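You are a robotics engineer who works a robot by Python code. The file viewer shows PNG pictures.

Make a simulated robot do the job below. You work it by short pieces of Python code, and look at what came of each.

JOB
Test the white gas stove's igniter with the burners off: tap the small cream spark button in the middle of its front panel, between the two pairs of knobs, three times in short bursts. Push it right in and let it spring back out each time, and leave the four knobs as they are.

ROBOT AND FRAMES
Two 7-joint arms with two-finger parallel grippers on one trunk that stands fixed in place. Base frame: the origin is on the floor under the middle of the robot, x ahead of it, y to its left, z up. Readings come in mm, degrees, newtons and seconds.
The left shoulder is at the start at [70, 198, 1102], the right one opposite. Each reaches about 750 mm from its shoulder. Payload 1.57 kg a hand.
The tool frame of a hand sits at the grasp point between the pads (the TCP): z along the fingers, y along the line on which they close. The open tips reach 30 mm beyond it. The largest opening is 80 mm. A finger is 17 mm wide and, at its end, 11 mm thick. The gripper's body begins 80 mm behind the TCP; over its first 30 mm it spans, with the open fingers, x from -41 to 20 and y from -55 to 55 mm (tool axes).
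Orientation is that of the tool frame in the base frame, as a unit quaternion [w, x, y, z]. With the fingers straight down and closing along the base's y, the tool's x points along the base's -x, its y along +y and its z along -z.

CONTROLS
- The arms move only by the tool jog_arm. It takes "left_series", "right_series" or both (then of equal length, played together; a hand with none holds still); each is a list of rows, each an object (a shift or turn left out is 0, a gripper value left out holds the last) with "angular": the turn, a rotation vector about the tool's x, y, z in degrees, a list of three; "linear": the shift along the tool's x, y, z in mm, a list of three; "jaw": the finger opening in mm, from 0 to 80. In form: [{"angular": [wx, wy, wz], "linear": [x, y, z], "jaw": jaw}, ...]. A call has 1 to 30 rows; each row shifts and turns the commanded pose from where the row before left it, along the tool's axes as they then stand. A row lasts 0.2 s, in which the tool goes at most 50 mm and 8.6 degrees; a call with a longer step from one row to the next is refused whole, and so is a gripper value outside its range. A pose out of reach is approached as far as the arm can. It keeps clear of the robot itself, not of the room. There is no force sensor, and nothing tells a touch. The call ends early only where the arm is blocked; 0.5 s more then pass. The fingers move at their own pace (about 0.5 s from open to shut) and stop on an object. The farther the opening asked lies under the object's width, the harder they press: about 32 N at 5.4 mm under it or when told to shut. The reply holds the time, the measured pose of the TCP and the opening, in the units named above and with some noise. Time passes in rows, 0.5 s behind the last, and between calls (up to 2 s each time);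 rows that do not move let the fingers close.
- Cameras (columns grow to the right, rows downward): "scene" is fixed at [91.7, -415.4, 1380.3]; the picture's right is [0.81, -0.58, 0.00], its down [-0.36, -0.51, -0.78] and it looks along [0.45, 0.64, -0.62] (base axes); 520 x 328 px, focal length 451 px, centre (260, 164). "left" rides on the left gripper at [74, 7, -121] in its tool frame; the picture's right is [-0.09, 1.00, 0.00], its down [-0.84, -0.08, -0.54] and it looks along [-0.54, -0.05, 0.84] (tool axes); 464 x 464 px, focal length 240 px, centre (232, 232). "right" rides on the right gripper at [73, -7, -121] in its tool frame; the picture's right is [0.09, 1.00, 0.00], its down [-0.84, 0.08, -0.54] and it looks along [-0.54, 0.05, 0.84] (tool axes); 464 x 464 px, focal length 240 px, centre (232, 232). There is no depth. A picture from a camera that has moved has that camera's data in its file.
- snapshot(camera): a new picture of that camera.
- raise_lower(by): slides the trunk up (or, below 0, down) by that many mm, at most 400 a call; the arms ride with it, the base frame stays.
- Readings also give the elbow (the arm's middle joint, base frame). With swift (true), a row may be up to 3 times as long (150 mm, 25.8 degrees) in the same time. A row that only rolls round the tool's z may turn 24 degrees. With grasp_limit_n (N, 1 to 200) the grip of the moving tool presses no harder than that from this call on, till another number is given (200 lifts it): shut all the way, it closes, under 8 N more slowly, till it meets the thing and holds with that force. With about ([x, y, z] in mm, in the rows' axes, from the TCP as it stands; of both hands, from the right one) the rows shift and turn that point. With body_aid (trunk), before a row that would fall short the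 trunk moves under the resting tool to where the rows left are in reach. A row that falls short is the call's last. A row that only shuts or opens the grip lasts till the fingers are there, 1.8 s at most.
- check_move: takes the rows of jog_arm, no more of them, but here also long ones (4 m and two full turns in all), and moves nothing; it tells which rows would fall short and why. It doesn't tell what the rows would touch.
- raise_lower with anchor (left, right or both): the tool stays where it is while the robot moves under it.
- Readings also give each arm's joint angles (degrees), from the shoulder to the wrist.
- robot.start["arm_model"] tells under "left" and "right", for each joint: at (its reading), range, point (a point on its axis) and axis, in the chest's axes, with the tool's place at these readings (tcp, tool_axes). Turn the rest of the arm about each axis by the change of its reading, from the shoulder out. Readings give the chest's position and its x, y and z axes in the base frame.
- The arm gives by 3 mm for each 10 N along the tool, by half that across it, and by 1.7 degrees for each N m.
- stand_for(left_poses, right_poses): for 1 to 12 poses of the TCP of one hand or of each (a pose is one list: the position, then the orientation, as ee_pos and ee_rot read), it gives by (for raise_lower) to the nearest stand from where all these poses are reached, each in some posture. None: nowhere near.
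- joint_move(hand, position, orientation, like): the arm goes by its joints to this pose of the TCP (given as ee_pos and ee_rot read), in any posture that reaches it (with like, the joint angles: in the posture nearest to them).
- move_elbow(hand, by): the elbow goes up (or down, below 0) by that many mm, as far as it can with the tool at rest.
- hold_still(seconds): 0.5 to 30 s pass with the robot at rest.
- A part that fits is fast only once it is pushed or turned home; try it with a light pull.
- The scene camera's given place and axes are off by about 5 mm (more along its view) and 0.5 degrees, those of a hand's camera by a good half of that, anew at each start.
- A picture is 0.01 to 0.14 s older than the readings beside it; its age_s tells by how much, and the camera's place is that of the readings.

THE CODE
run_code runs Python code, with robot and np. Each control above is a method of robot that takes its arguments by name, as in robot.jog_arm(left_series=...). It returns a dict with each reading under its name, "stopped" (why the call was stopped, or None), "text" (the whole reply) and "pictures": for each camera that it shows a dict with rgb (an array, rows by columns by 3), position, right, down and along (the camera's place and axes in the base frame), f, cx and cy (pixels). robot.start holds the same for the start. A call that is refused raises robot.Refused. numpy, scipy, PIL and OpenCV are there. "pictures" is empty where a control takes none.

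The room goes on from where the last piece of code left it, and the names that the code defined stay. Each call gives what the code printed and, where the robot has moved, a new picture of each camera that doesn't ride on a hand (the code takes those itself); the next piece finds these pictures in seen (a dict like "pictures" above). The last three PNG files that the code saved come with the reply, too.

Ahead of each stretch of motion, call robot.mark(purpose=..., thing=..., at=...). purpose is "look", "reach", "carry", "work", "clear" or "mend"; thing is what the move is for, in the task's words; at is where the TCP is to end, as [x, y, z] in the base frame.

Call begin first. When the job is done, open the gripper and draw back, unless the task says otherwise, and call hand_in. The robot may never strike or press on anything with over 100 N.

Request:
begin()

```text
The code runs in /workdir/runs/start0.
time: 0.0
left_ee_pos: [481.9, 219.3, 959.8]
left_ee_rot: [0.0, 0.0, 1.0, 0.0]
left_grip_width: 80.1
left_joint angles: [69.9, 47.4, -52.1, 104.7, 81.7, -115.1, 51.0]
left_elbow: [250.3, 365.8, 1054.3]
right_ee_pos: [420.8, -216.6, 1044.5]
right_ee_rot: [-0.001, 0.0, 1.0, 0.0]
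right_grip_width: 80.0
right_joint angles: [97.6, 56.3, -70.9, 90.8, -85.0, 115.2, -143.6]
right_elbow: [226.0, -391.4, 1135.1]
trunk travel left (down, up): [-675.0, 265.0]
chest position: [3.3, -0.6, 1101.4]
chest axes: [[1.0, 0.0004, -0.0028], [-0.0004, 1.0, 0.0001], [0.0028, -0.0001, 1.0]]
at 0 s; pictures: scene
```

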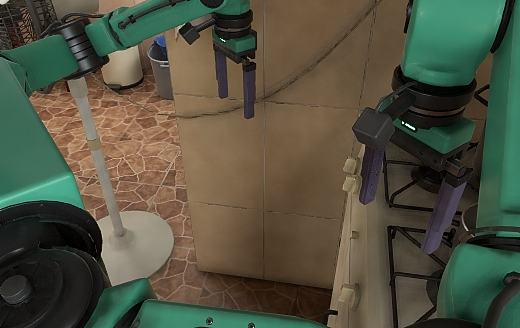

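```python
from PIL import Image
import json
print(robot.start.keys())
print(robot.start['arm_model'])
def save(p,name,s=2):
    im=Image.fromarray(p['rgb']); im=im.resize((im.width*s,im.height*s),Image.LANCZOS); im.save(name)
P={}
for c in ['scene','left','right']:
    r=robot.snapshot(camera=c); p=r['pictures'][c]; P[c]=p
    print(c,{k:v for k,v in p.items() if k!='rgb'})
    save(p,c+'.png',3 if c=='scene' else 2)
```

```text
dict_keys(['stopped', 'text', 'time', 'left_ee_pos', 'left_ee_rot', 'left_grip_width', 'left_joint angles', 'left_elbow', 'right_ee_pos', 'right_ee_rot', 'right_grip_width', 'right_joint angles', 'right_elbow', 'trunk travel left (down, up)', 'chest position', 'chest axes', 'pictures', 'arm_model'])
{'left': {'at': [69.92, 47.39, -52.08, 104.68, 81.74, -115.06, 50.97], 'range': [[-66.0, 170.0], [-23.0, 147.0], [-147.0, 147.0], [2.0, 144.0], [-164.0, 164.0], [-115.0, 115.0], [-172.0, 172.0]], 'point': [[66.9, 133.6, 0.5], [66.9, 198.5, 0.5], [114.6, 253.6, -16.8], [246.9, 367.5, -46.6], [321.3, 319.4, -11.2], [476.3, 219.2, 71.6], [476.5, 219.2, 16.6]], 'axis': [[0.0, -1.0, 0.0001], [0.3406, 0.0001, 0.9402], [-0.6365, -0.736, 0.2307], [0.1565, -0.4161, -0.8957], [-0.5693, 0.7031, -0.4261], [-0.7763, -0.6304, -0.0032], [-0.0043, 0.0002, 1.0]], 'slides': [False, False, False, False, False, False, False], 'tcp': [477.2, 219.2, -138.4], 'tool_axes': [[-1.0, -0.0009, -0.0043], [-0.0009, 1.0, -0.0002], [0.0043, -0.0002, -1.0]]}, 'right': {'at': [97.57, 56.29, -70.89, 90.81, -85.04, 115.18, -143.65], 'range': [[-66.0, 170.0], [-23.0, 147.0], [-147.0, 147.0], [2.0, 144.0], [-164.0, 164.0], [-115.0, 115.0], [-172.0, 172.0]], 'point': [[66.9, -133.4, 0.5], [66.9, -198.3, 0.5], [108.1, -260.6, 6.1], [224.7, -391.5, 31.1], [306.7, -365.5, 72.5], [413.6, -215.2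, 155.5], [413.9, -215.2, 100.5]], 'axis': [[0.0, -1.0, 0.0001], [0.1344, -0.0001, -0.9909], [0.55, -0.8318, 0.0747], [-0.3969, -0.1816, 0.8997], [0.727, 0.5362, 0.4289], [-0.5926, 0.8055, -0.0027], [0.0047, 0.0001, -1.0]], 'slides': [False, False, False, False, False, False, False], 'tcp': [414.6, -215.2, -54.5], 'tool_axes': [[-1.0, 0.0002, -0.0047], [0.0002, 1.0, 0.0001], [0.0047, 0.0001, -1.0]]}}
scene {'position': array([  91.7, -415.4, 1380.3]), 'right': array([ 0.8147, -0.5799,  0.    ]), 'down': array([-0.3612, -0.5074, -0.7824]), 'along': array([ 0.4537,  0.6374, -0.6228]), 'f': 450.6, 'cx': 260.0, 'cy': 164.0, 'age_s': 0.065}
left {'position': array([ 408.5,  226.9, 1081.8]), 'right': array([9.090e-02, 9.959e-01, 4.000e-04]), 'down': array([ 0.8385, -0.0767,  0.5394]), 'along': array([ 0.5372, -0.0487, -0.8421]), 'f': 240.2, 'cx': 232.0, 'cy': 232.0, 'age_s': 0.028}
right {'position': array([ 347.8, -220.8, 1163.9]), 'right': array([-9.170e-02,  9.958e-01, -4.000e-04]), 'down': array([0.8377, 0.0773, 0.5407]), 'along': array([ 0.5384,  0.0493, -0.8413]), 'f': 240.2, 'cx': 232.0, 'cy': 232.0, 'age_s': 0.034}
at 0 s; pictures: scene.png, left.png, right.png
```

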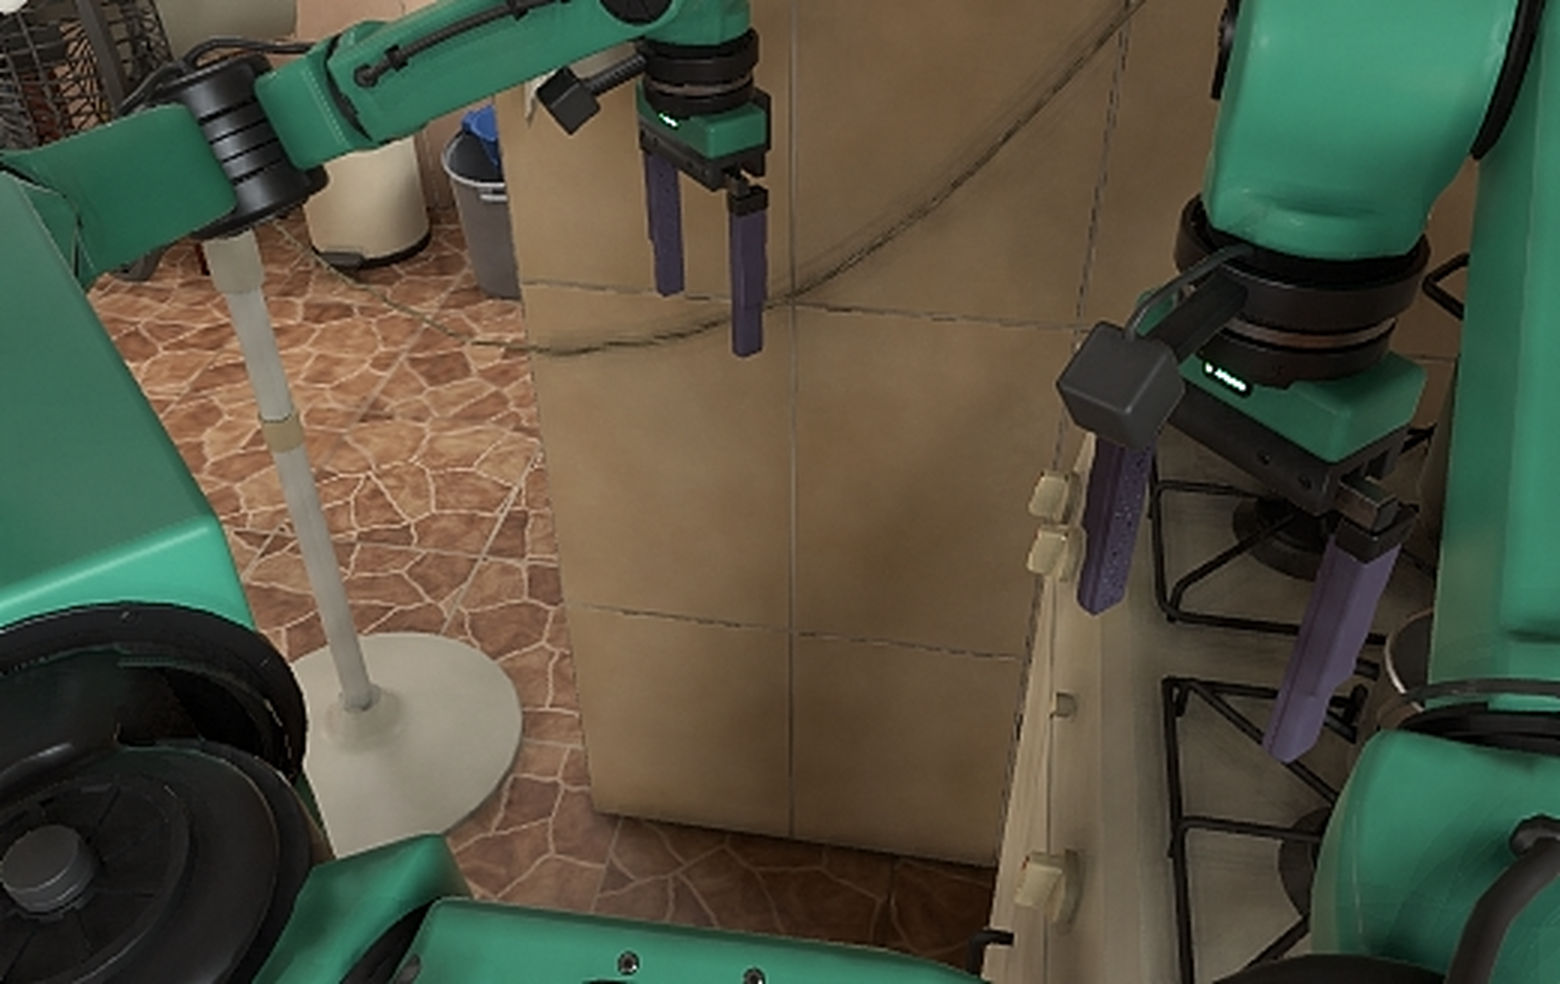

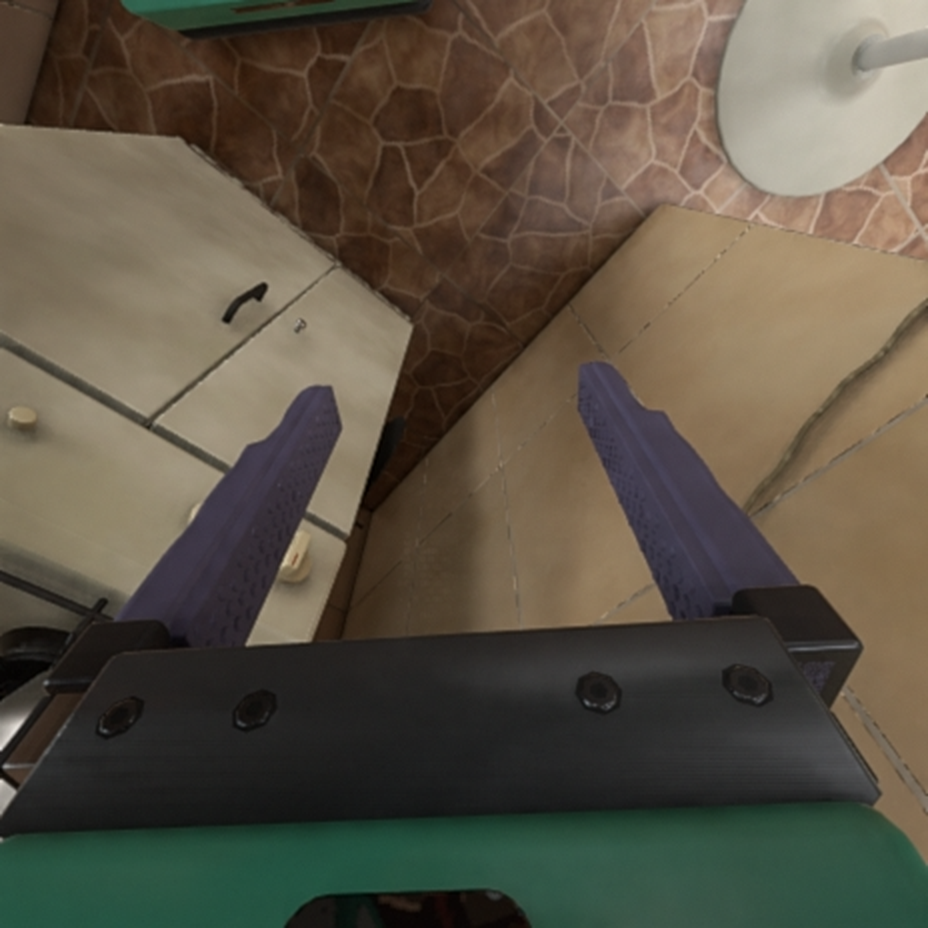

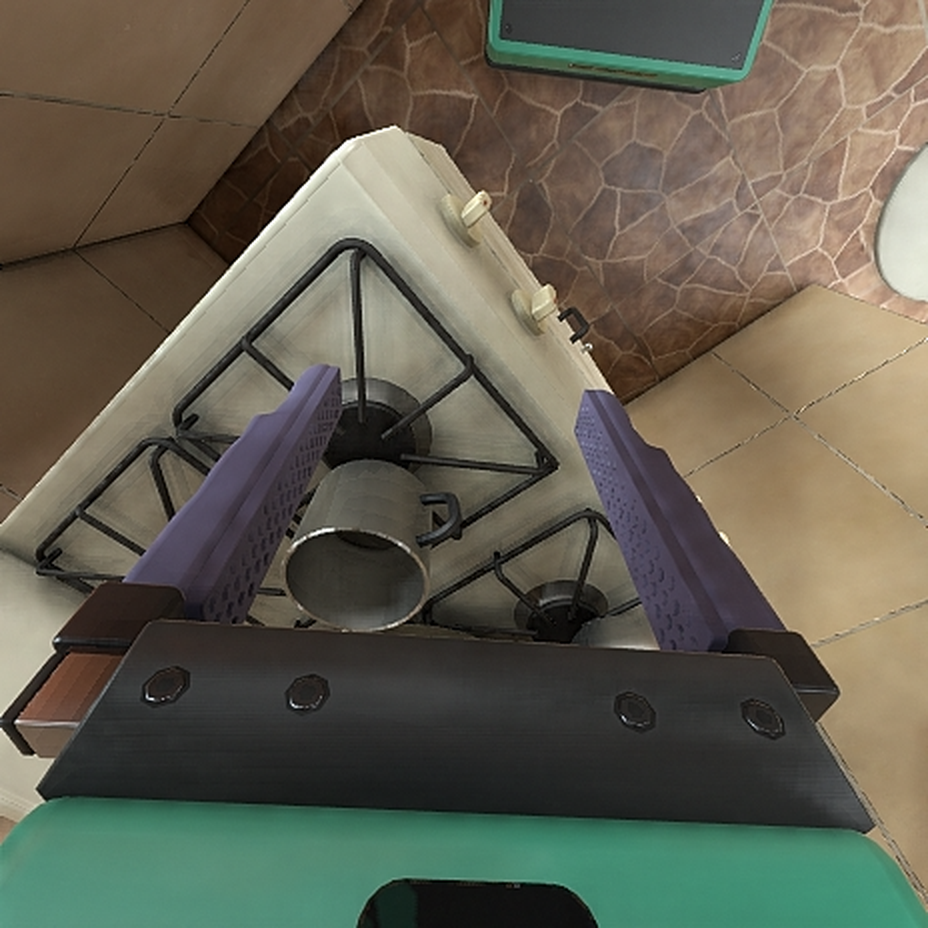

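```python
def ray(p,u,v):
    d=np.array(p['along'])+np.array(p['right'])*(u-p['cx'])/p['f']+np.array(p['down'])*(v-p['cy'])/p['f']
    return np.array(p['position'],float),d/np.linalg.norm(d)
def tri(*rs):
    A=np.zeros((3,3));b=np.zeros(3)
    for o,d in rs:
        M=np.eye(3)-np.outer(d,d);A+=M;b+=M@o
    x=np.linalg.solve(A,b)
    return x.round(1),[round(float(np.linalg.norm(np.cross(x-o,d))),1) for o,d in rs]
def proj(p,X):
    d=np.array(X,float)-p['position'];z=d@p['along']
    return np.array([p['cx']+p['f']*(d@p['right'])/z,p['cy']+p['f']*(d@p['down'])/z])
def crop(p,box,name,s=8):
    im=Image.fromarray(p['rgb']).crop(box); im.resize((im.width*s,im.height*s),Image.BICUBIC).save(name)
crop(P['scene'],(310,140,400,328),'a.png',7)
crop(P['left'],(0,130,190,330),'b.png',6)
crop(P['right'],(160,50,380,290),'c.png',5)
print(tri(ray(P['scene'],1058/3,703/3),ray(P['left'],11,208)))
```

```text
(array([527.2, -74.7, 801.4]), [2.8, 2.8])
at 0 s; pictures: a.png, b.png, c.png
```

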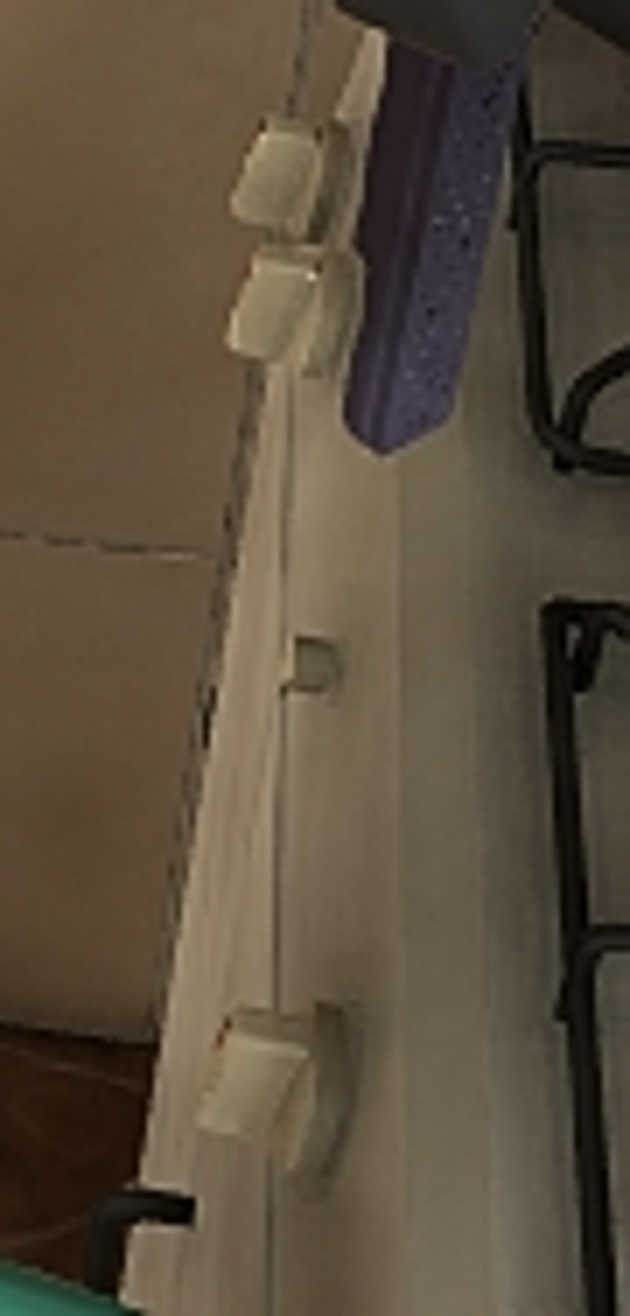

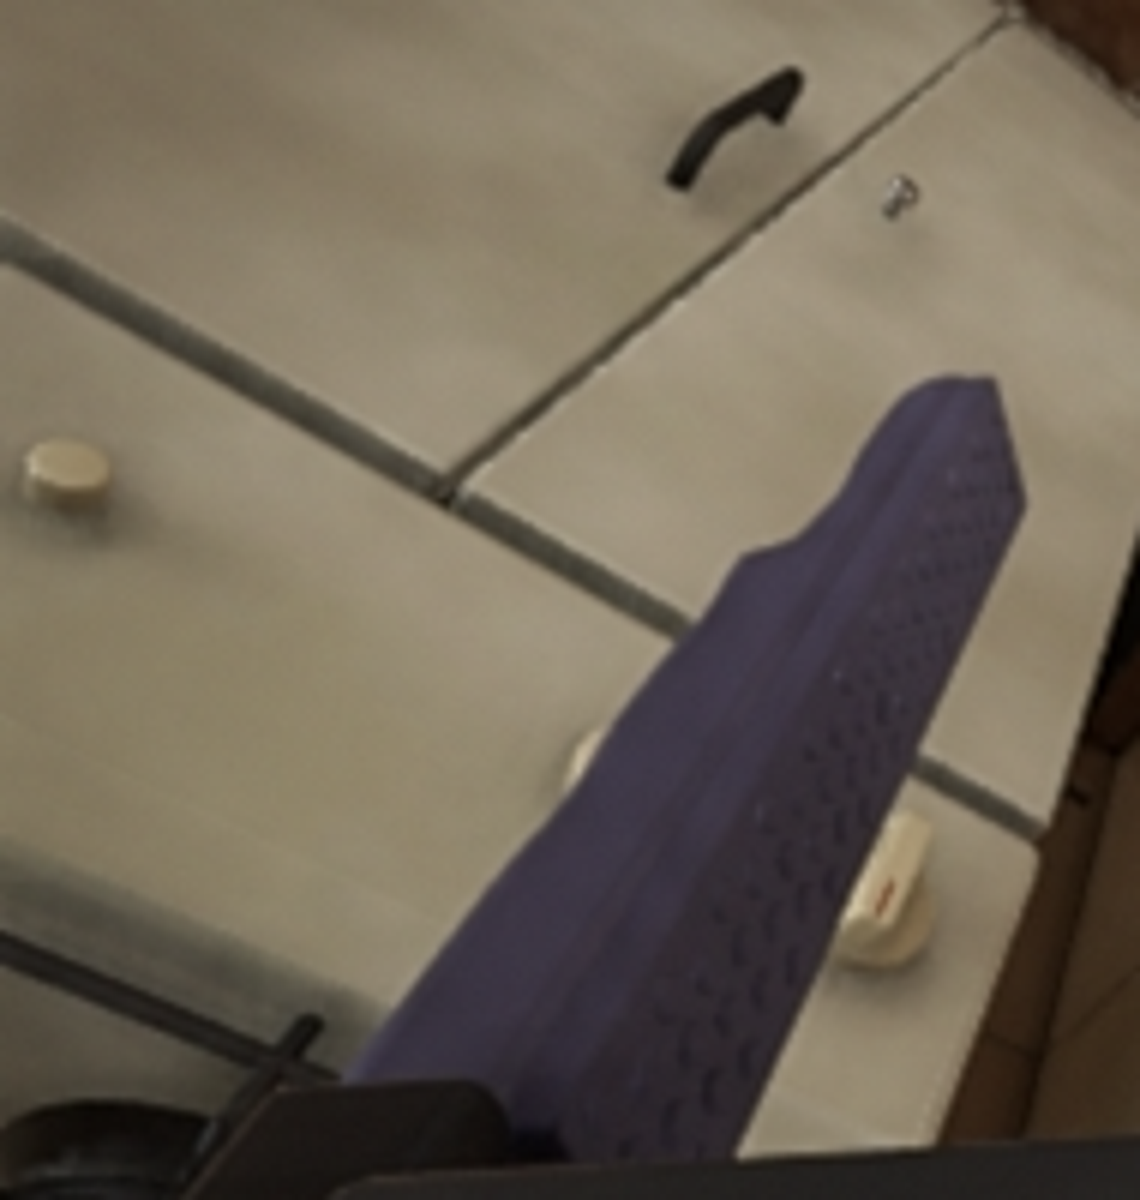

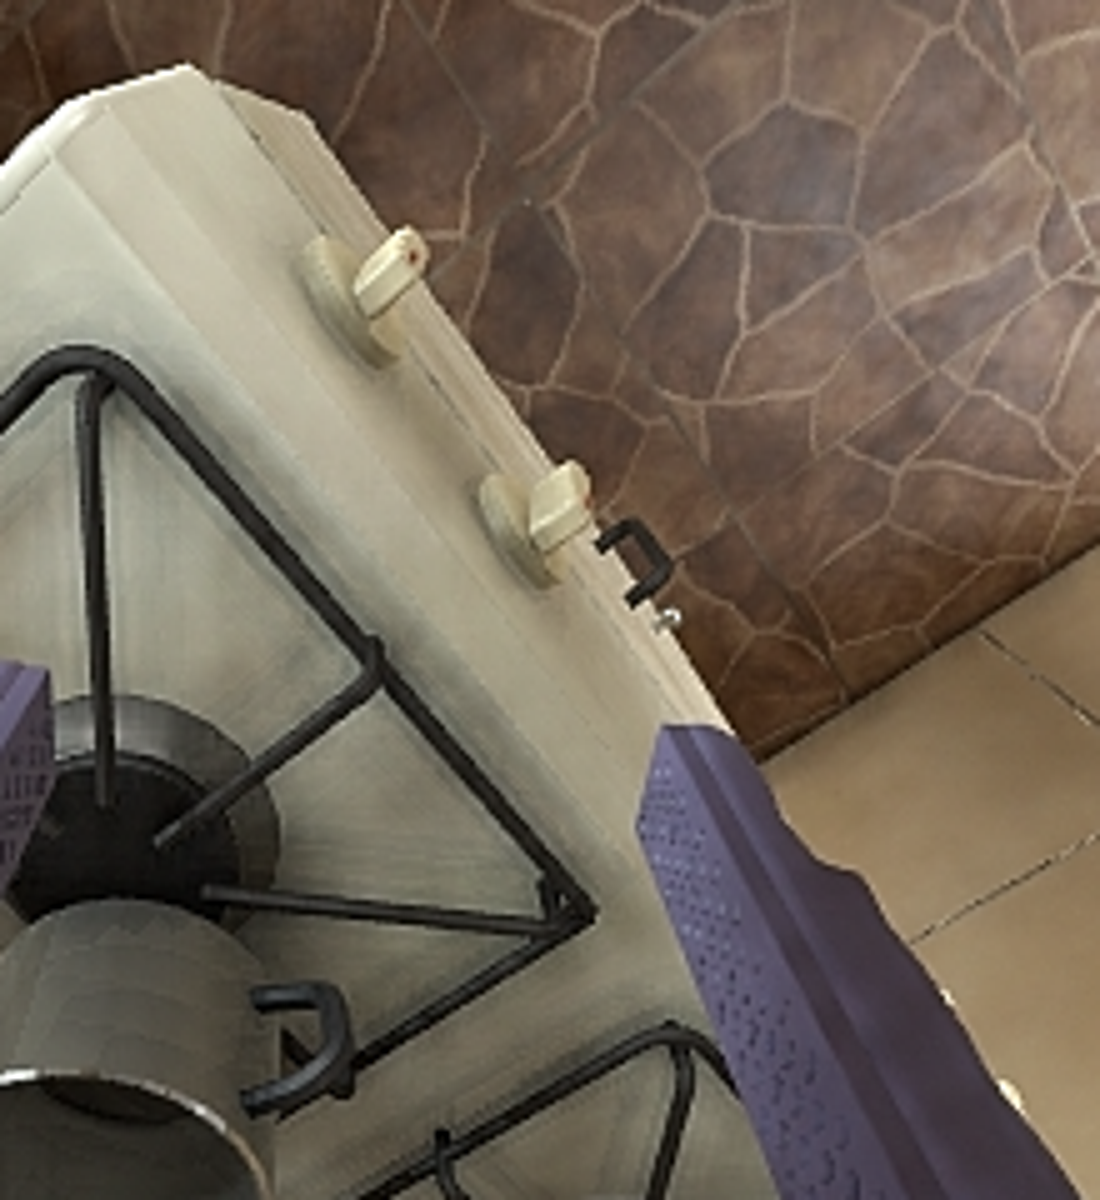

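```python
S=lambda x,y:ray(P['scene'],310+x/7,140+y/7)
L=lambda x,y:ray(P['left'],x/6,130+y/6)
Rr=lambda x,y:ray(P['right'],160+x/5,50+y/5)
print('btn',tri(S(292,665),L(68,465)))
print('k2 red',tri(S(224,1035),Rr(586,503)))
print('k4 red',tri(S(262,125),L(884,898)))
print('handle top',tri(S(192,1208),L(678,186),Rr(600,545)))
print('handle top',tri(L(678,186),Rr(600,545)))
print('handle top',tri(L(678,186),Rr(632,600)))
print('lock',tri(L(903,190),Rr(672,617)))
def plane(r1,r2):
    n=np.cross(r1[1],r2[1]);n/=np.linalg.norm(n);return n,n@r1[0]
def hdir(n):
    d=np.cross(n,[0,0,1]);return d/np.linalg.norm(d)
pl={'L bottom':plane(L(0,262),L(1040,850)),'L doortop':plane(L(0,215),L(1045,825)),'S bottom':plane(S(292,380),S(268,1300)),'S top':plane(S(400,470),S(408,1300)),'R top':plane(Rr(105,105),Rr(620,835)),'R top2':plane(Rr(50,150),Rr(570,815)),'S top2':plane(S(470,470),S(495,1300)),'R bot':plane(Rr(215,85),Rr(600,730)),'L top':plane(L(0,715),L(430,940))}
for k,(n,c) in pl.items():
    d=hdir(n);print(k,np.degrees(np.arctan2(d[1],d[0]))%180)
def inter(a,b,x):
    (n1,c1),(n2,c2)=pl[a],pl[b]
    d=np.cross(n1,n2);d/=np.linalg.norm(d)
    X=np.linalg.solve(np.array([n1,n2,d]),[c1,c2,d@np.array(x)])
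    return X.round(1),d.round(3)
B0=np.array([527,-75,801.])
print(inter('L bottom','S bottom',B0),inter('L bottom','R bot',B0))
print(inter('L top','S top',B0),inter('L top','R top',B0),inter('S top','R top',B0),inter('S top2','R top2',B0))
```

```text
btn (array([526.2, -74.2, 800.5]), [2.2, 2.2])
k2 red (array([ 428.8, -150.6,  817.2]), [1.3, 1.3])
k4 red (array([657.3,  74.5, 814.3]), [3.3, 3.3])
handle top (array([536. , -66. , 527.8]), [14.6, 9.4, 22.6])
handle top (array([536.5, -72.2, 500.9]), [13.3, 13.3])
handle top (array([541.8, -57.1, 533.9]), [0.4, 0.4])
lock (array([576.6,  -6.3, 441.9]), [1.2, 1.2])
L bottom 44.968538066305996
L doortop 44.39996230116452
S bottom 44.52611920833138
S top 44.39030204530348
R top 41.55397232379349
R top2 43.423220219561955
S top2 44.219811211841126
R bot 38.62828385387556
L top 40.18224546973536
(array([529.8, -78.6, 746.2]), array([-0.714, -0.7  ,  0.01 ])) (array([ 537.9, -106.9,  717.5]), array([ 0.78 ,  0.612, -0.131]))
(array([539.8, -91.4, 843.2]), array([-0.707, -0.705, -0.06 ])) (array([ 548.8, -100.4,  834. ]), array([0.747, 0.665, 0.019])) (array([ 422.4, -231.1,  727.3]), array([-0.378, -0.176,  0.909])) (array([ 486. , -184.2,  775.3]), array([-0.339, -0.094,  0.936]))
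at 0 s; pictures: none, as the robot has not moved
```

```python
from scipy.spatial.transform import Rotation as Rot, Slerp
def floor(r,z=0):
    o,d=r;return (o+d*(z-o[2])/d[2]).round(0)
print('wall corner',floor(ray(P['scene'],597/3,810/3)),floor(ray(P['left'],665/2,207/2)),'wall',floor(ray(P['scene'],997/3,865/3)))
print('fan',floor(ray(P['scene'],362/3,720/3),30),floor(ray(P['left'],862/2,58/2),30))
def q2R(q): return Rot.from_quat([q[1],q[2],q[3],q[0]])
def R2q(R):
    q=R.as_quat();return [q[3],q[0],q[1],q[2]]
def rows_from(p0,R0,poses,jaws=None):
    rows=[];p=np.array(p0,float);R=R0
    for i,(p1,R1) in enumerate(poses):
        row={'linear':[float(v) for v in R.inv().apply(np.array(p1)-p)],'angular':[float(v) for v in np.degrees((R.inv()*R1).as_rotvec())]}
        if jaws is not None and jaws[i] is not None: row['jaw']=float(jaws[i])
        rows.append(row);p=np.array(p1,float);R=R1
    return rows
az=np.radians(44.6);tilt=np.radians(10)
t=np.array([np.cos(az),np.sin(az),0]);nh=np.array([-np.sin(az),np.cos(az),0])
n=nh*np.cos(tilt)+np.array([0,0,1])*np.sin(tilt)
B=np.array([526.2,-74.2,800.5])
def toolR(n,roll):
    z=-n;x=np.array([0,0,-1.]);x-=z*(x@z);x/=np.linalg.norm(x);y=np.cross(z,x)
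    return Rot.from_matrix(np.c_[x,y,z])*Rot.from_rotvec([0,0,np.radians(roll)])
p0=np.array(robot.start['left_ee_pos']);R0=q2R(robot.start['left_ee_rot'])
for roll in [0,-45,-90,45,90]:
    R1=toolR(n,roll);p1=B+n*100
    ang=np.degrees((R0.inv()*R1).magnitude())
    N=16;s=np.linspace(0,1,N+1)[1:];sl=Slerp([0,1],Rot.concatenate([R0,R1]))
    poses=[(p0+(p1-p0)*k,sl(k)) for k in s]+[(B+n*60,R1),(B+n*15,R1)]
    r=robot.check_move(left_series=rows_from(p0,R0,poses))
    print(roll,round(ang),R1.apply([1,0,0]).round(2),r['text'])
```

```text
wall corner [534. 605.   0.] [530. 618.   0.] wall [890. 250.   0.]
fan [344. 893.  30.] [331. 909.  30.]
0 90 [-0.12  0.12 -0.98] every row is in reach
-45 80 [-0.59 -0.41 -0.7 ] every row is in reach
-90 90 [-0.71 -0.7  -0.  ] every row is in reach
45 115 [ 0.42  0.58 -0.7 ] every row is in reach
90 146 [ 0.71  0.7  -0.  ] every row is in reach
at 0 s; pictures: scene
```

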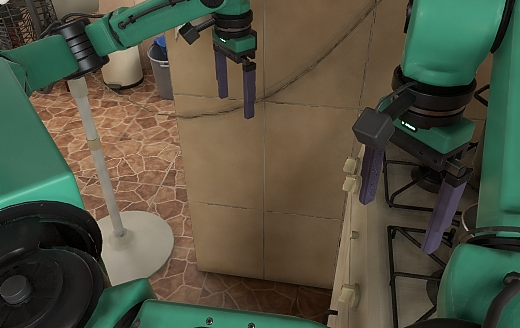

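```python
R1=toolR(n,0);p1=B+n*90;pc=B+n*175
N=14
w=np.array([.35,.7]+[1]*(N-4)+[.7,.35]);s=np.cumsum(w)/w.sum()
sl=Slerp([0,1],Rot.concatenate([R0,R1]))
poses=[((1-k)**2*p0+2*k*(1-k)*pc+k*k*p1,sl(min(k,1))) for k in s]
jaws=[max(0,80*(1-(i+1)/8)) for i in range(N)]
rows=rows_from(p0,R0,poses,jaws)
print([ (round(np.linalg.norm(r['linear'])),round(np.linalg.norm(r['angular']),1)) for r in rows])
c=robot.check_move(left_series=rows);print(c['text'])
if 'every row' in c['text']:
    robot.mark(purpose='reach',thing='spark button',at=[float(v) for v in p1])
    r=robot.jog_arm(left_series=rows);print(r['text'],r['pictures'].keys())
    cp,cR=p1.copy(),R1
    P1={c:robot.snapshot(camera=c)['pictures'][c] for c in ['left','scene']}
    save(P1['left'],'left.png',2);save(P1['scene'],'scene.png',3)
    print(p1,R2q(R1))
```

```text
[(13, np.float64(2.6)), (25, np.float64(5.2)), (34, np.float64(7.4)), (31, np.float64(7.4)), (28, np.float64(7.4)), (26, np.float64(7.4)), (24, np.float64(7.4)), (21, np.float64(7.4)), (19, np.float64(7.4)), (17, np.float64(7.4)), (16, np.float64(7.4)), (15, np.float64(7.4)), (10, np.float64(5.2)), (5, np.float64(2.6))]
every row is in reach
time: 3.3
left_ee_pos: [465.0, -10.9, 816.0]
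left_ee_rot: [0.592, 0.294, 0.709, -0.246]
left_grip_width: 0.3
left_joint angles: [0.0, 31.2, -43.3, 101.2, -49.3, 1.8, 71.5]
left_elbow: [88.7, 311.2, 879.1]
right_ee_pos: [420.8, -215.3, 1045.9]
right_ee_rot: [-0.001, 0.0, 1.0, 0.0]
right_grip_width: 80.0
right_joint angles: [97.6, 56.1, -70.9, 90.5, -85.1, 115.3, -143.8]
right_elbow: [227.5, -391.4, 1130.6]
left joints allow a turn about the tool's z of: [270.0, -230.0]
trunk travel left (down, up): [-675.0, 265.0]
chest position: [2.5, -1.0, 1102.1]
chest axes: [[1.0, 0.0001, -0.0023], [-0.0001, 1.0, 0.0005], [0.0023, -0.0005, 1.0]] dict_keys([])
[463.96628066 -11.09121066 816.12833599] [np.float64(0.5929960533663674), np.float64(0.29562117928858145), np.float64(0.7067051769935562), np.float64(-0.24805562250924124)]
at 3 s; pictures: scene, left.png, scene.png
```

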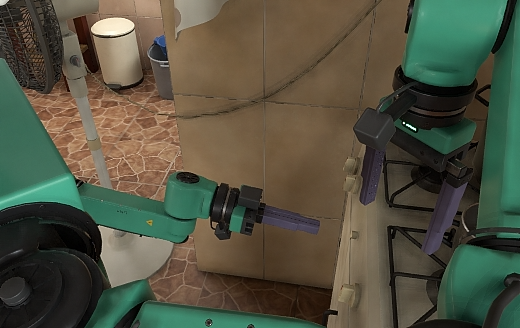

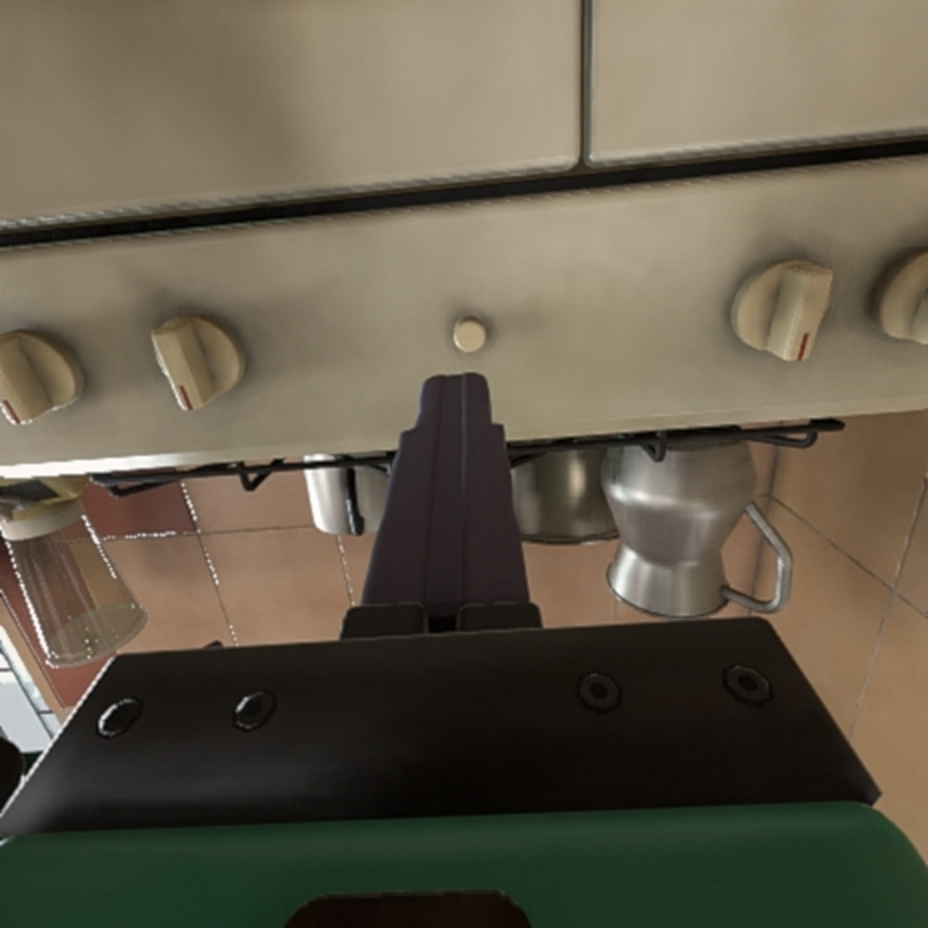

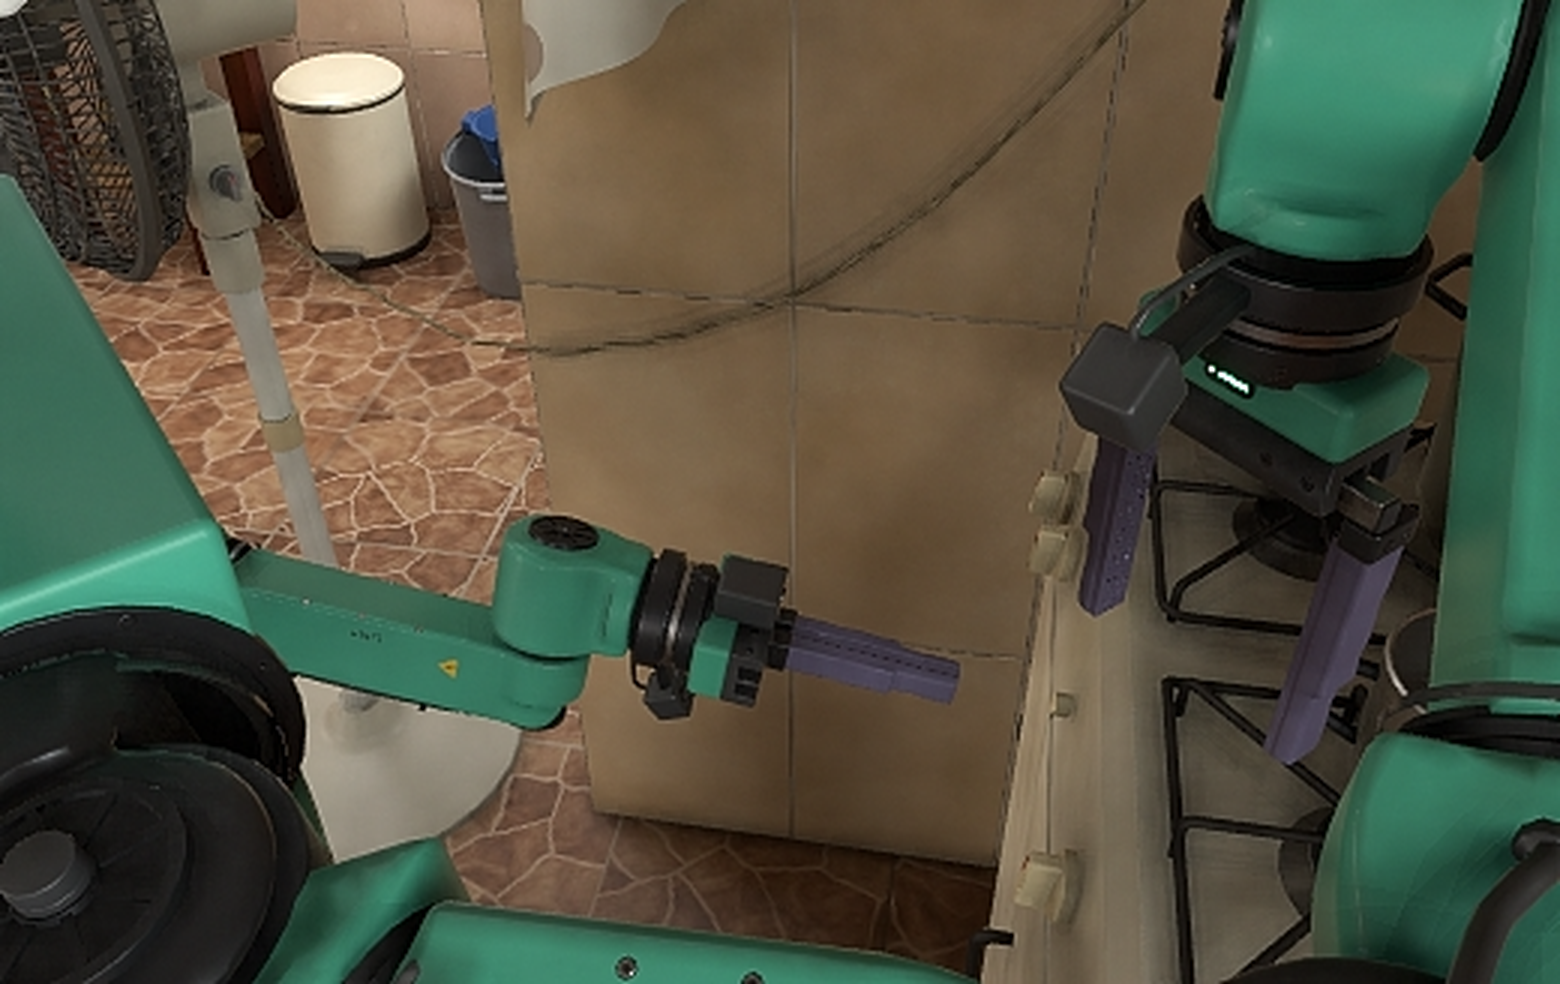

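```python
def avg(c,k=6):
    ps=[robot.snapshot(camera=c)['pictures'][c] for _ in range(k)]
    p=dict(ps[0]);p['rgb']=np.mean([q['rgb'] for q in ps],0).astype(np.uint8)
    for key in ['position','right','down','along']: p[key]=np.mean([q[key] for q in ps],0)
    return p
A1={c:avg(c) for c in ['left','scene']}
crop(A1['left'],(200,145,270,225),'a.png',12)
crop(A1['scene'],(290,205,370,255),'b.png',14)
crop(P['left'],(0,195,30,225),'c.png',24)
for c in A1: print({k:v for k,v in A1[c].items() if k!='rgb'})
tcp=np.array(r['left_ee_pos']);Rm=q2R(r['left_ee_rot'])
for x in [-8.5,8.5]:
  for y in [-11,11]:
    X=tcp+Rm.apply([x,y,30]);print(x,y,(proj(A1['left'],X)-[200,145])*12,(proj(A1['scene'],X)-[290,205])*14)
print('B',(proj(A1['left'],B)-[200,145])*12,(proj(A1['scene'],B)-[290,205])*14)
```

```text
{'position': array([376.5,  87.3, 765.1]), 'right': array([0.718 , 0.6903, 0.0897]), 'down': array([-0.3278,  0.2214,  0.9184]), 'along': array([ 0.6142, -0.6888,  0.3853]), 'f': 240.2, 'cx': 232.0, 'cy': 232.0, 'age_s': 0.051}
{'position': array([  91.7, -415.4, 1380.3]), 'right': array([ 0.8147, -0.5799,  0.    ]), 'down': array([-0.3612, -0.5074, -0.7824]), 'along': array([ 0.4537,  0.6374, -0.6228]), 'f': 450.6, 'cx': 260.0, 'cy': 164.0, 'age_s': 0.088}
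-8.5 -11 [219.80806571 835.4672656 ] [391.56277028 326.1685594 ]
-8.5 11 [588.417779   805.69446725] [403.66255492 197.61329515]
8.5 -11 [182.71337215 572.30494189] [355.93117911 417.64410985]
8.5 11 [572.13105532 538.97580327] [368.62979066 288.8816176 ]
B [373.05314032 348.52804601] [849.67150397 430.91318795]
at 3 s; pictures: a.png, b.png, c.png
```

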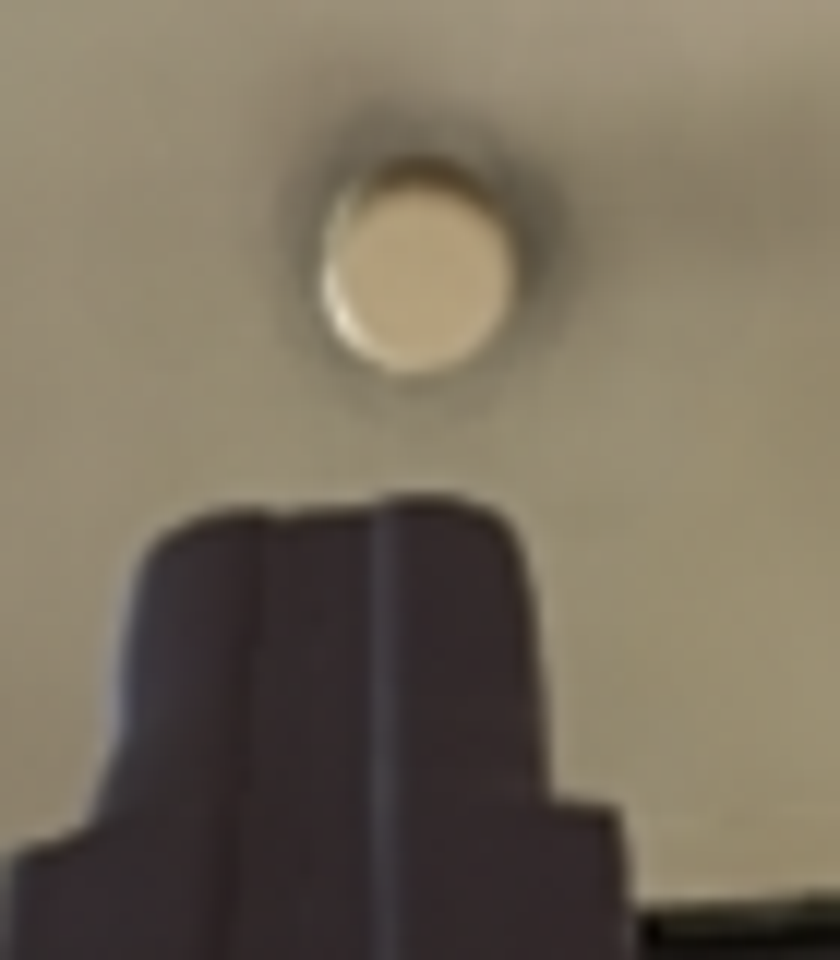

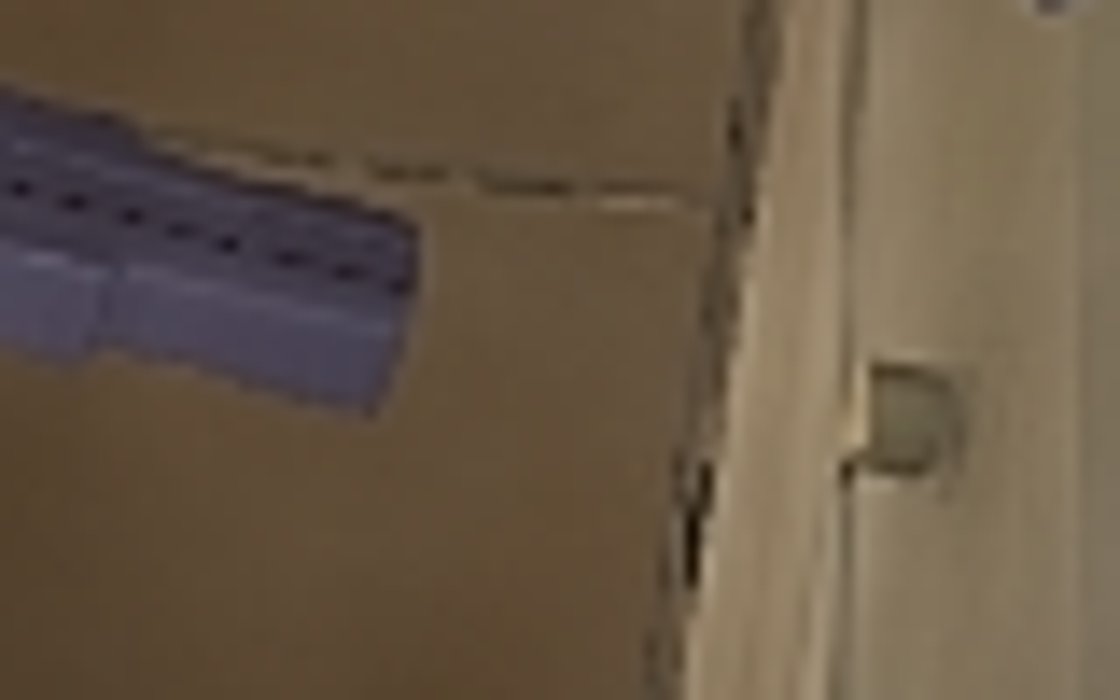

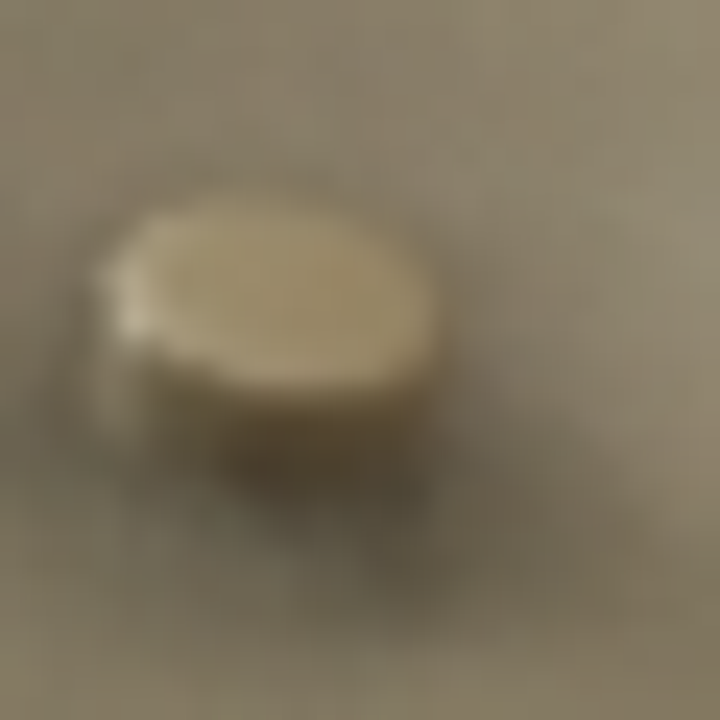

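```python
L1=lambda x,y:ray(A1['left'],200+x/12,145+y/12)
S1=lambda x,y:ray(A1['scene'],290+x/14,205+y/14)
L0=lambda x,y:ray(P['left'],x/24,195+y/24)
def tl(x): return (Rm.inv().apply(x[0]-tcp)).round(1),x
print('raw',tl(tri(L1(418,278),S1(858,420))))
print('raw L0 L1',tl(tri(L1(418,278),L0(275,292))))
print('corr L0 L1',tl(tri(L1(460,329),L0(275+84,292+100))))
print('corr',tl(tri(L1(455,322),S1(836,415))))
print('corr',tl(tri(L1(455,300),S1(836,415))))
# knobs
LL=lambda x,y:ray(A1['left'],x/2,y/2)
print('k2',tri(LL(185,398),S(224,1035),Rr(586,503)))
print('k1',tri(LL(10,411),Rr(413,256)))
print('k3',tri(LL(803,347),S(250,262)))
# panel bottom edge, door gap corner
print('gap',tri(LL(585,185),L(448,503)))
pl['L1 bottom']=plane(LL(0,248),LL(927,155));pl['L1 top']=plane(LL(100,465),LL(927,408))
print(inter('L1 bottom','L bottom',B),inter('L1 bottom','S bottom',B))
print(inter('L1 top','S top',B),inter('L1 top','R top',B))
for a,b in [('L1 bottom','L bottom'),('L1 bottom','S bottom'),('L1 top','S top'),('L1 top','R top')]:
    print(Rm.inv().apply(inter(a,b,B)[0]-tcp).round(1))
```

```text
raw (array([ 3.2,  3.1, 91.6]), (array([530.4, -72.1, 796.5]), [0.9, 0.9]))
raw L0 L1 (array([ 3.4, -0.3, 89.7]), (array([526.7, -73.2, 796.7]), [3.0, 3.0]))
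corr L0 L1 (array([-0.1,  4.3, 89.9]), (array([530.5, -70.5, 800.1]), [1.1, 1.1]))
corr (array([ 2. ,  4.4, 88.3]), (array([529.2, -69.1, 798.3]), [0.9, 0.9]))
corr (array([ 3.3,  4.8, 88.7]), (array([529.6, -68.9, 797. ]), [0.4, 0.4]))
k2 (array([ 430. , -149.1,  810.5]), [2.8, 3.0, 1.0])
k1 (array([ 371.4, -204.8,  807.8]), [0.9, 0.9])
k3 (array([618.8,  35.8, 810.6]), [0.2, 0.2])
gap (array([568.7, -39.7, 741.1]), [1.4, 1.4])
(array([533.4, -81. , 741.4]), array([0.705, 0.709, 0.004])) (array([530.6, -78.4, 741.8]), array([-0.713, -0.701, -0.003]))
(array([540.1, -89.3, 851.9]), array([-0.713, -0.701, -0.013])) (array([546.1, -99. , 855.8]), array([0.745, 0.666, 0.03 ]))
[ 56.   -1.  109.7]
[ 56.3  -1.2 105.8]
[-54.7  -2.2 100.4]
[-60.5  -4.8 110.6]
at 3 s; pictures: none, as the robot has not moved
```

```python
d=np.array([2,4,49.])
rows=[{'linear':[float(v) for v in d*k]} for k in [.2,.35,.3,.15]]
cp=cp+cR.apply(d)
robot.mark(purpose='reach',thing='spark button',at=[float(v) for v in cp])
r2=robot.jog_arm(left_series=rows);print(r2['text']);print(cp)
A2={c:avg(c) for c in ['left','scene']}
crop(A2['left'],(200,145,270,225),'a.png',12)
crop(A2['scene'],(290,205,370,255),'b.png',14)
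```

```text
time: 5.2
left_ee_pos: [501.7, -42.0, 806.1]
left_ee_rot: [0.594, 0.294, 0.707, -0.248]
left_grip_width: 0.3
left_joint angles: [8.5, 23.2, -46.9, 89.9, -48.2, 2.4, 70.1]
left_elbow: [122.1, 275.0, 867.6]
right_ee_pos: [420.6, -215.5, 1045.9]
right_ee_rot: [-0.001, 0.0, 1.0, 0.001]
right_grip_width: 80.0
right_joint angles: [97.6, 56.2, -70.9, 90.6, -85.0, 115.3, -143.8]
right_elbow: [227.5, -391.4, 1130.6]
left joints allow a turn about the tool's z of: [260.0, -220.0]
trunk travel left (down, up): [-675.0, 265.0]
chest position: [2.5, -1.1, 1102.1]
chest axes: [[1.0, 0.0, -0.0023], [0.0, 1.0, 0.0006], [0.0023, -0.0006, 1.0]]
[500.4533324  -42.39454415 805.64995978]
at 5 s; pictures: scene, a.png, b.png
```

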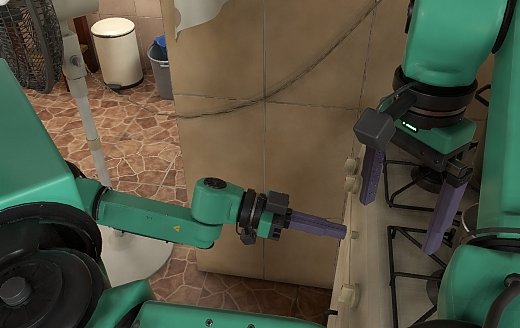

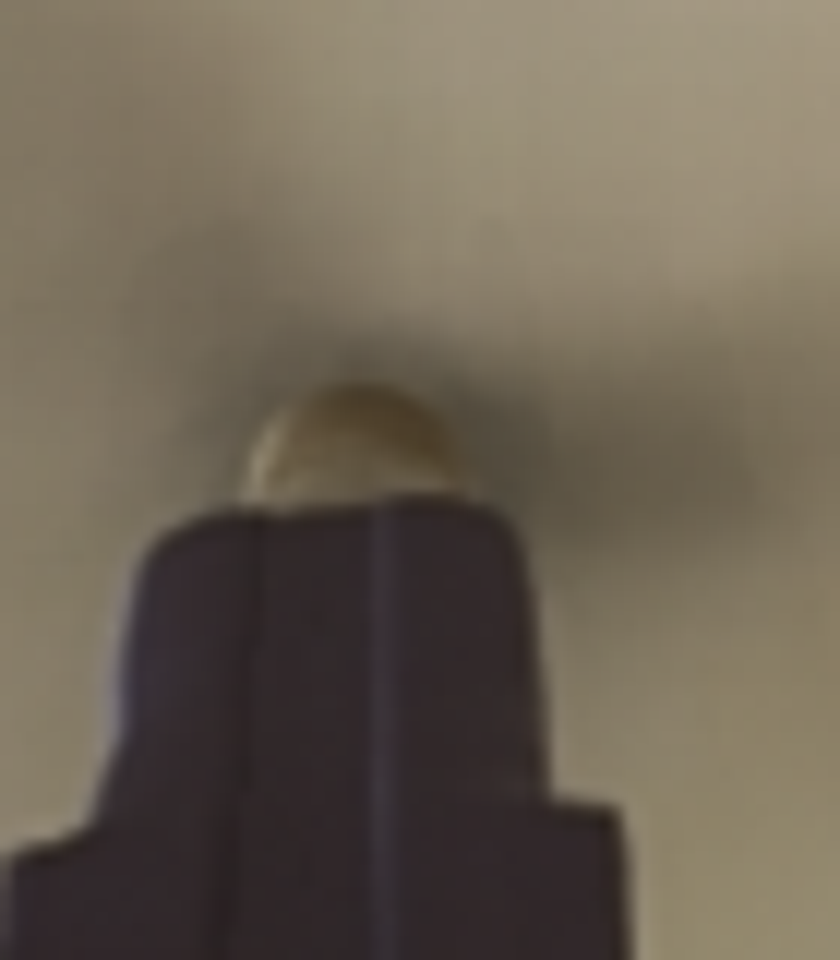

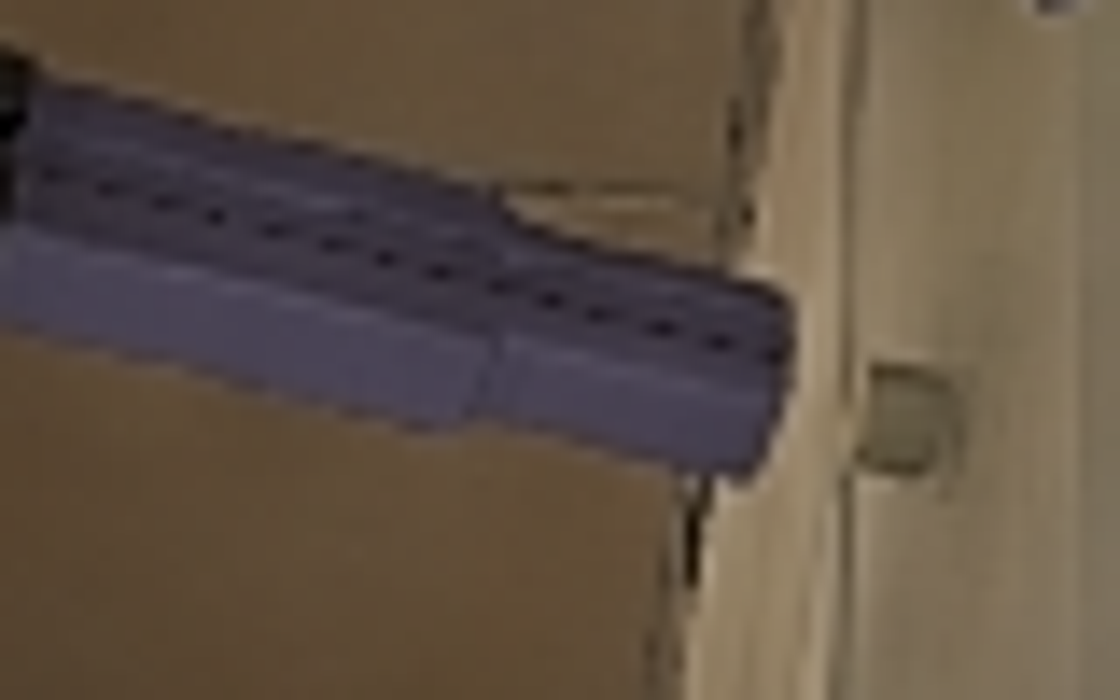

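```python
ref=np.array(r2['left_ee_pos'])
rel=lambda r:(cR.inv().apply(np.array(r['left_ee_pos'])-ref)).round(2)
robot.mark(purpose='work',thing='spark button',at=[float(v) for v in cp+cR.apply([.7,.3,21])])
ra=robot.jog_arm(left_series=[{'linear':[.7,.3,10]},{'linear':[0,0,11]}])
sa=robot.snapshot(camera='scene')
rb=robot.jog_arm(left_series=[{'linear':[0,0,-19]}])
print(ra['time'],ra['stopped'],rel(ra),ra['left_ee_rot'],ra['left_grip_width'])
print(sa['text'][:200])
print(rb['time'],rb['stopped'],rel(rb))
crop(sa['pictures']['scene'],(290,205,370,255),'a.png',14)
crop(robot.snapshot(camera='scene')['pictures']['scene'],(290,205,370,255),'b.png',14)
crop(robot.snapshot(camera='left')['pictures']['left'],(200,145,270,225),'c.png',12)
```

```text
6.0 None [-0.04 -0.18 14.64] [0.595, 0.293, 0.707, -0.247] 0.3
taken
6.6 None [-0.14 -0.63  0.77]
at 7 s; pictures: scene, a.png, b.png, c.png
```

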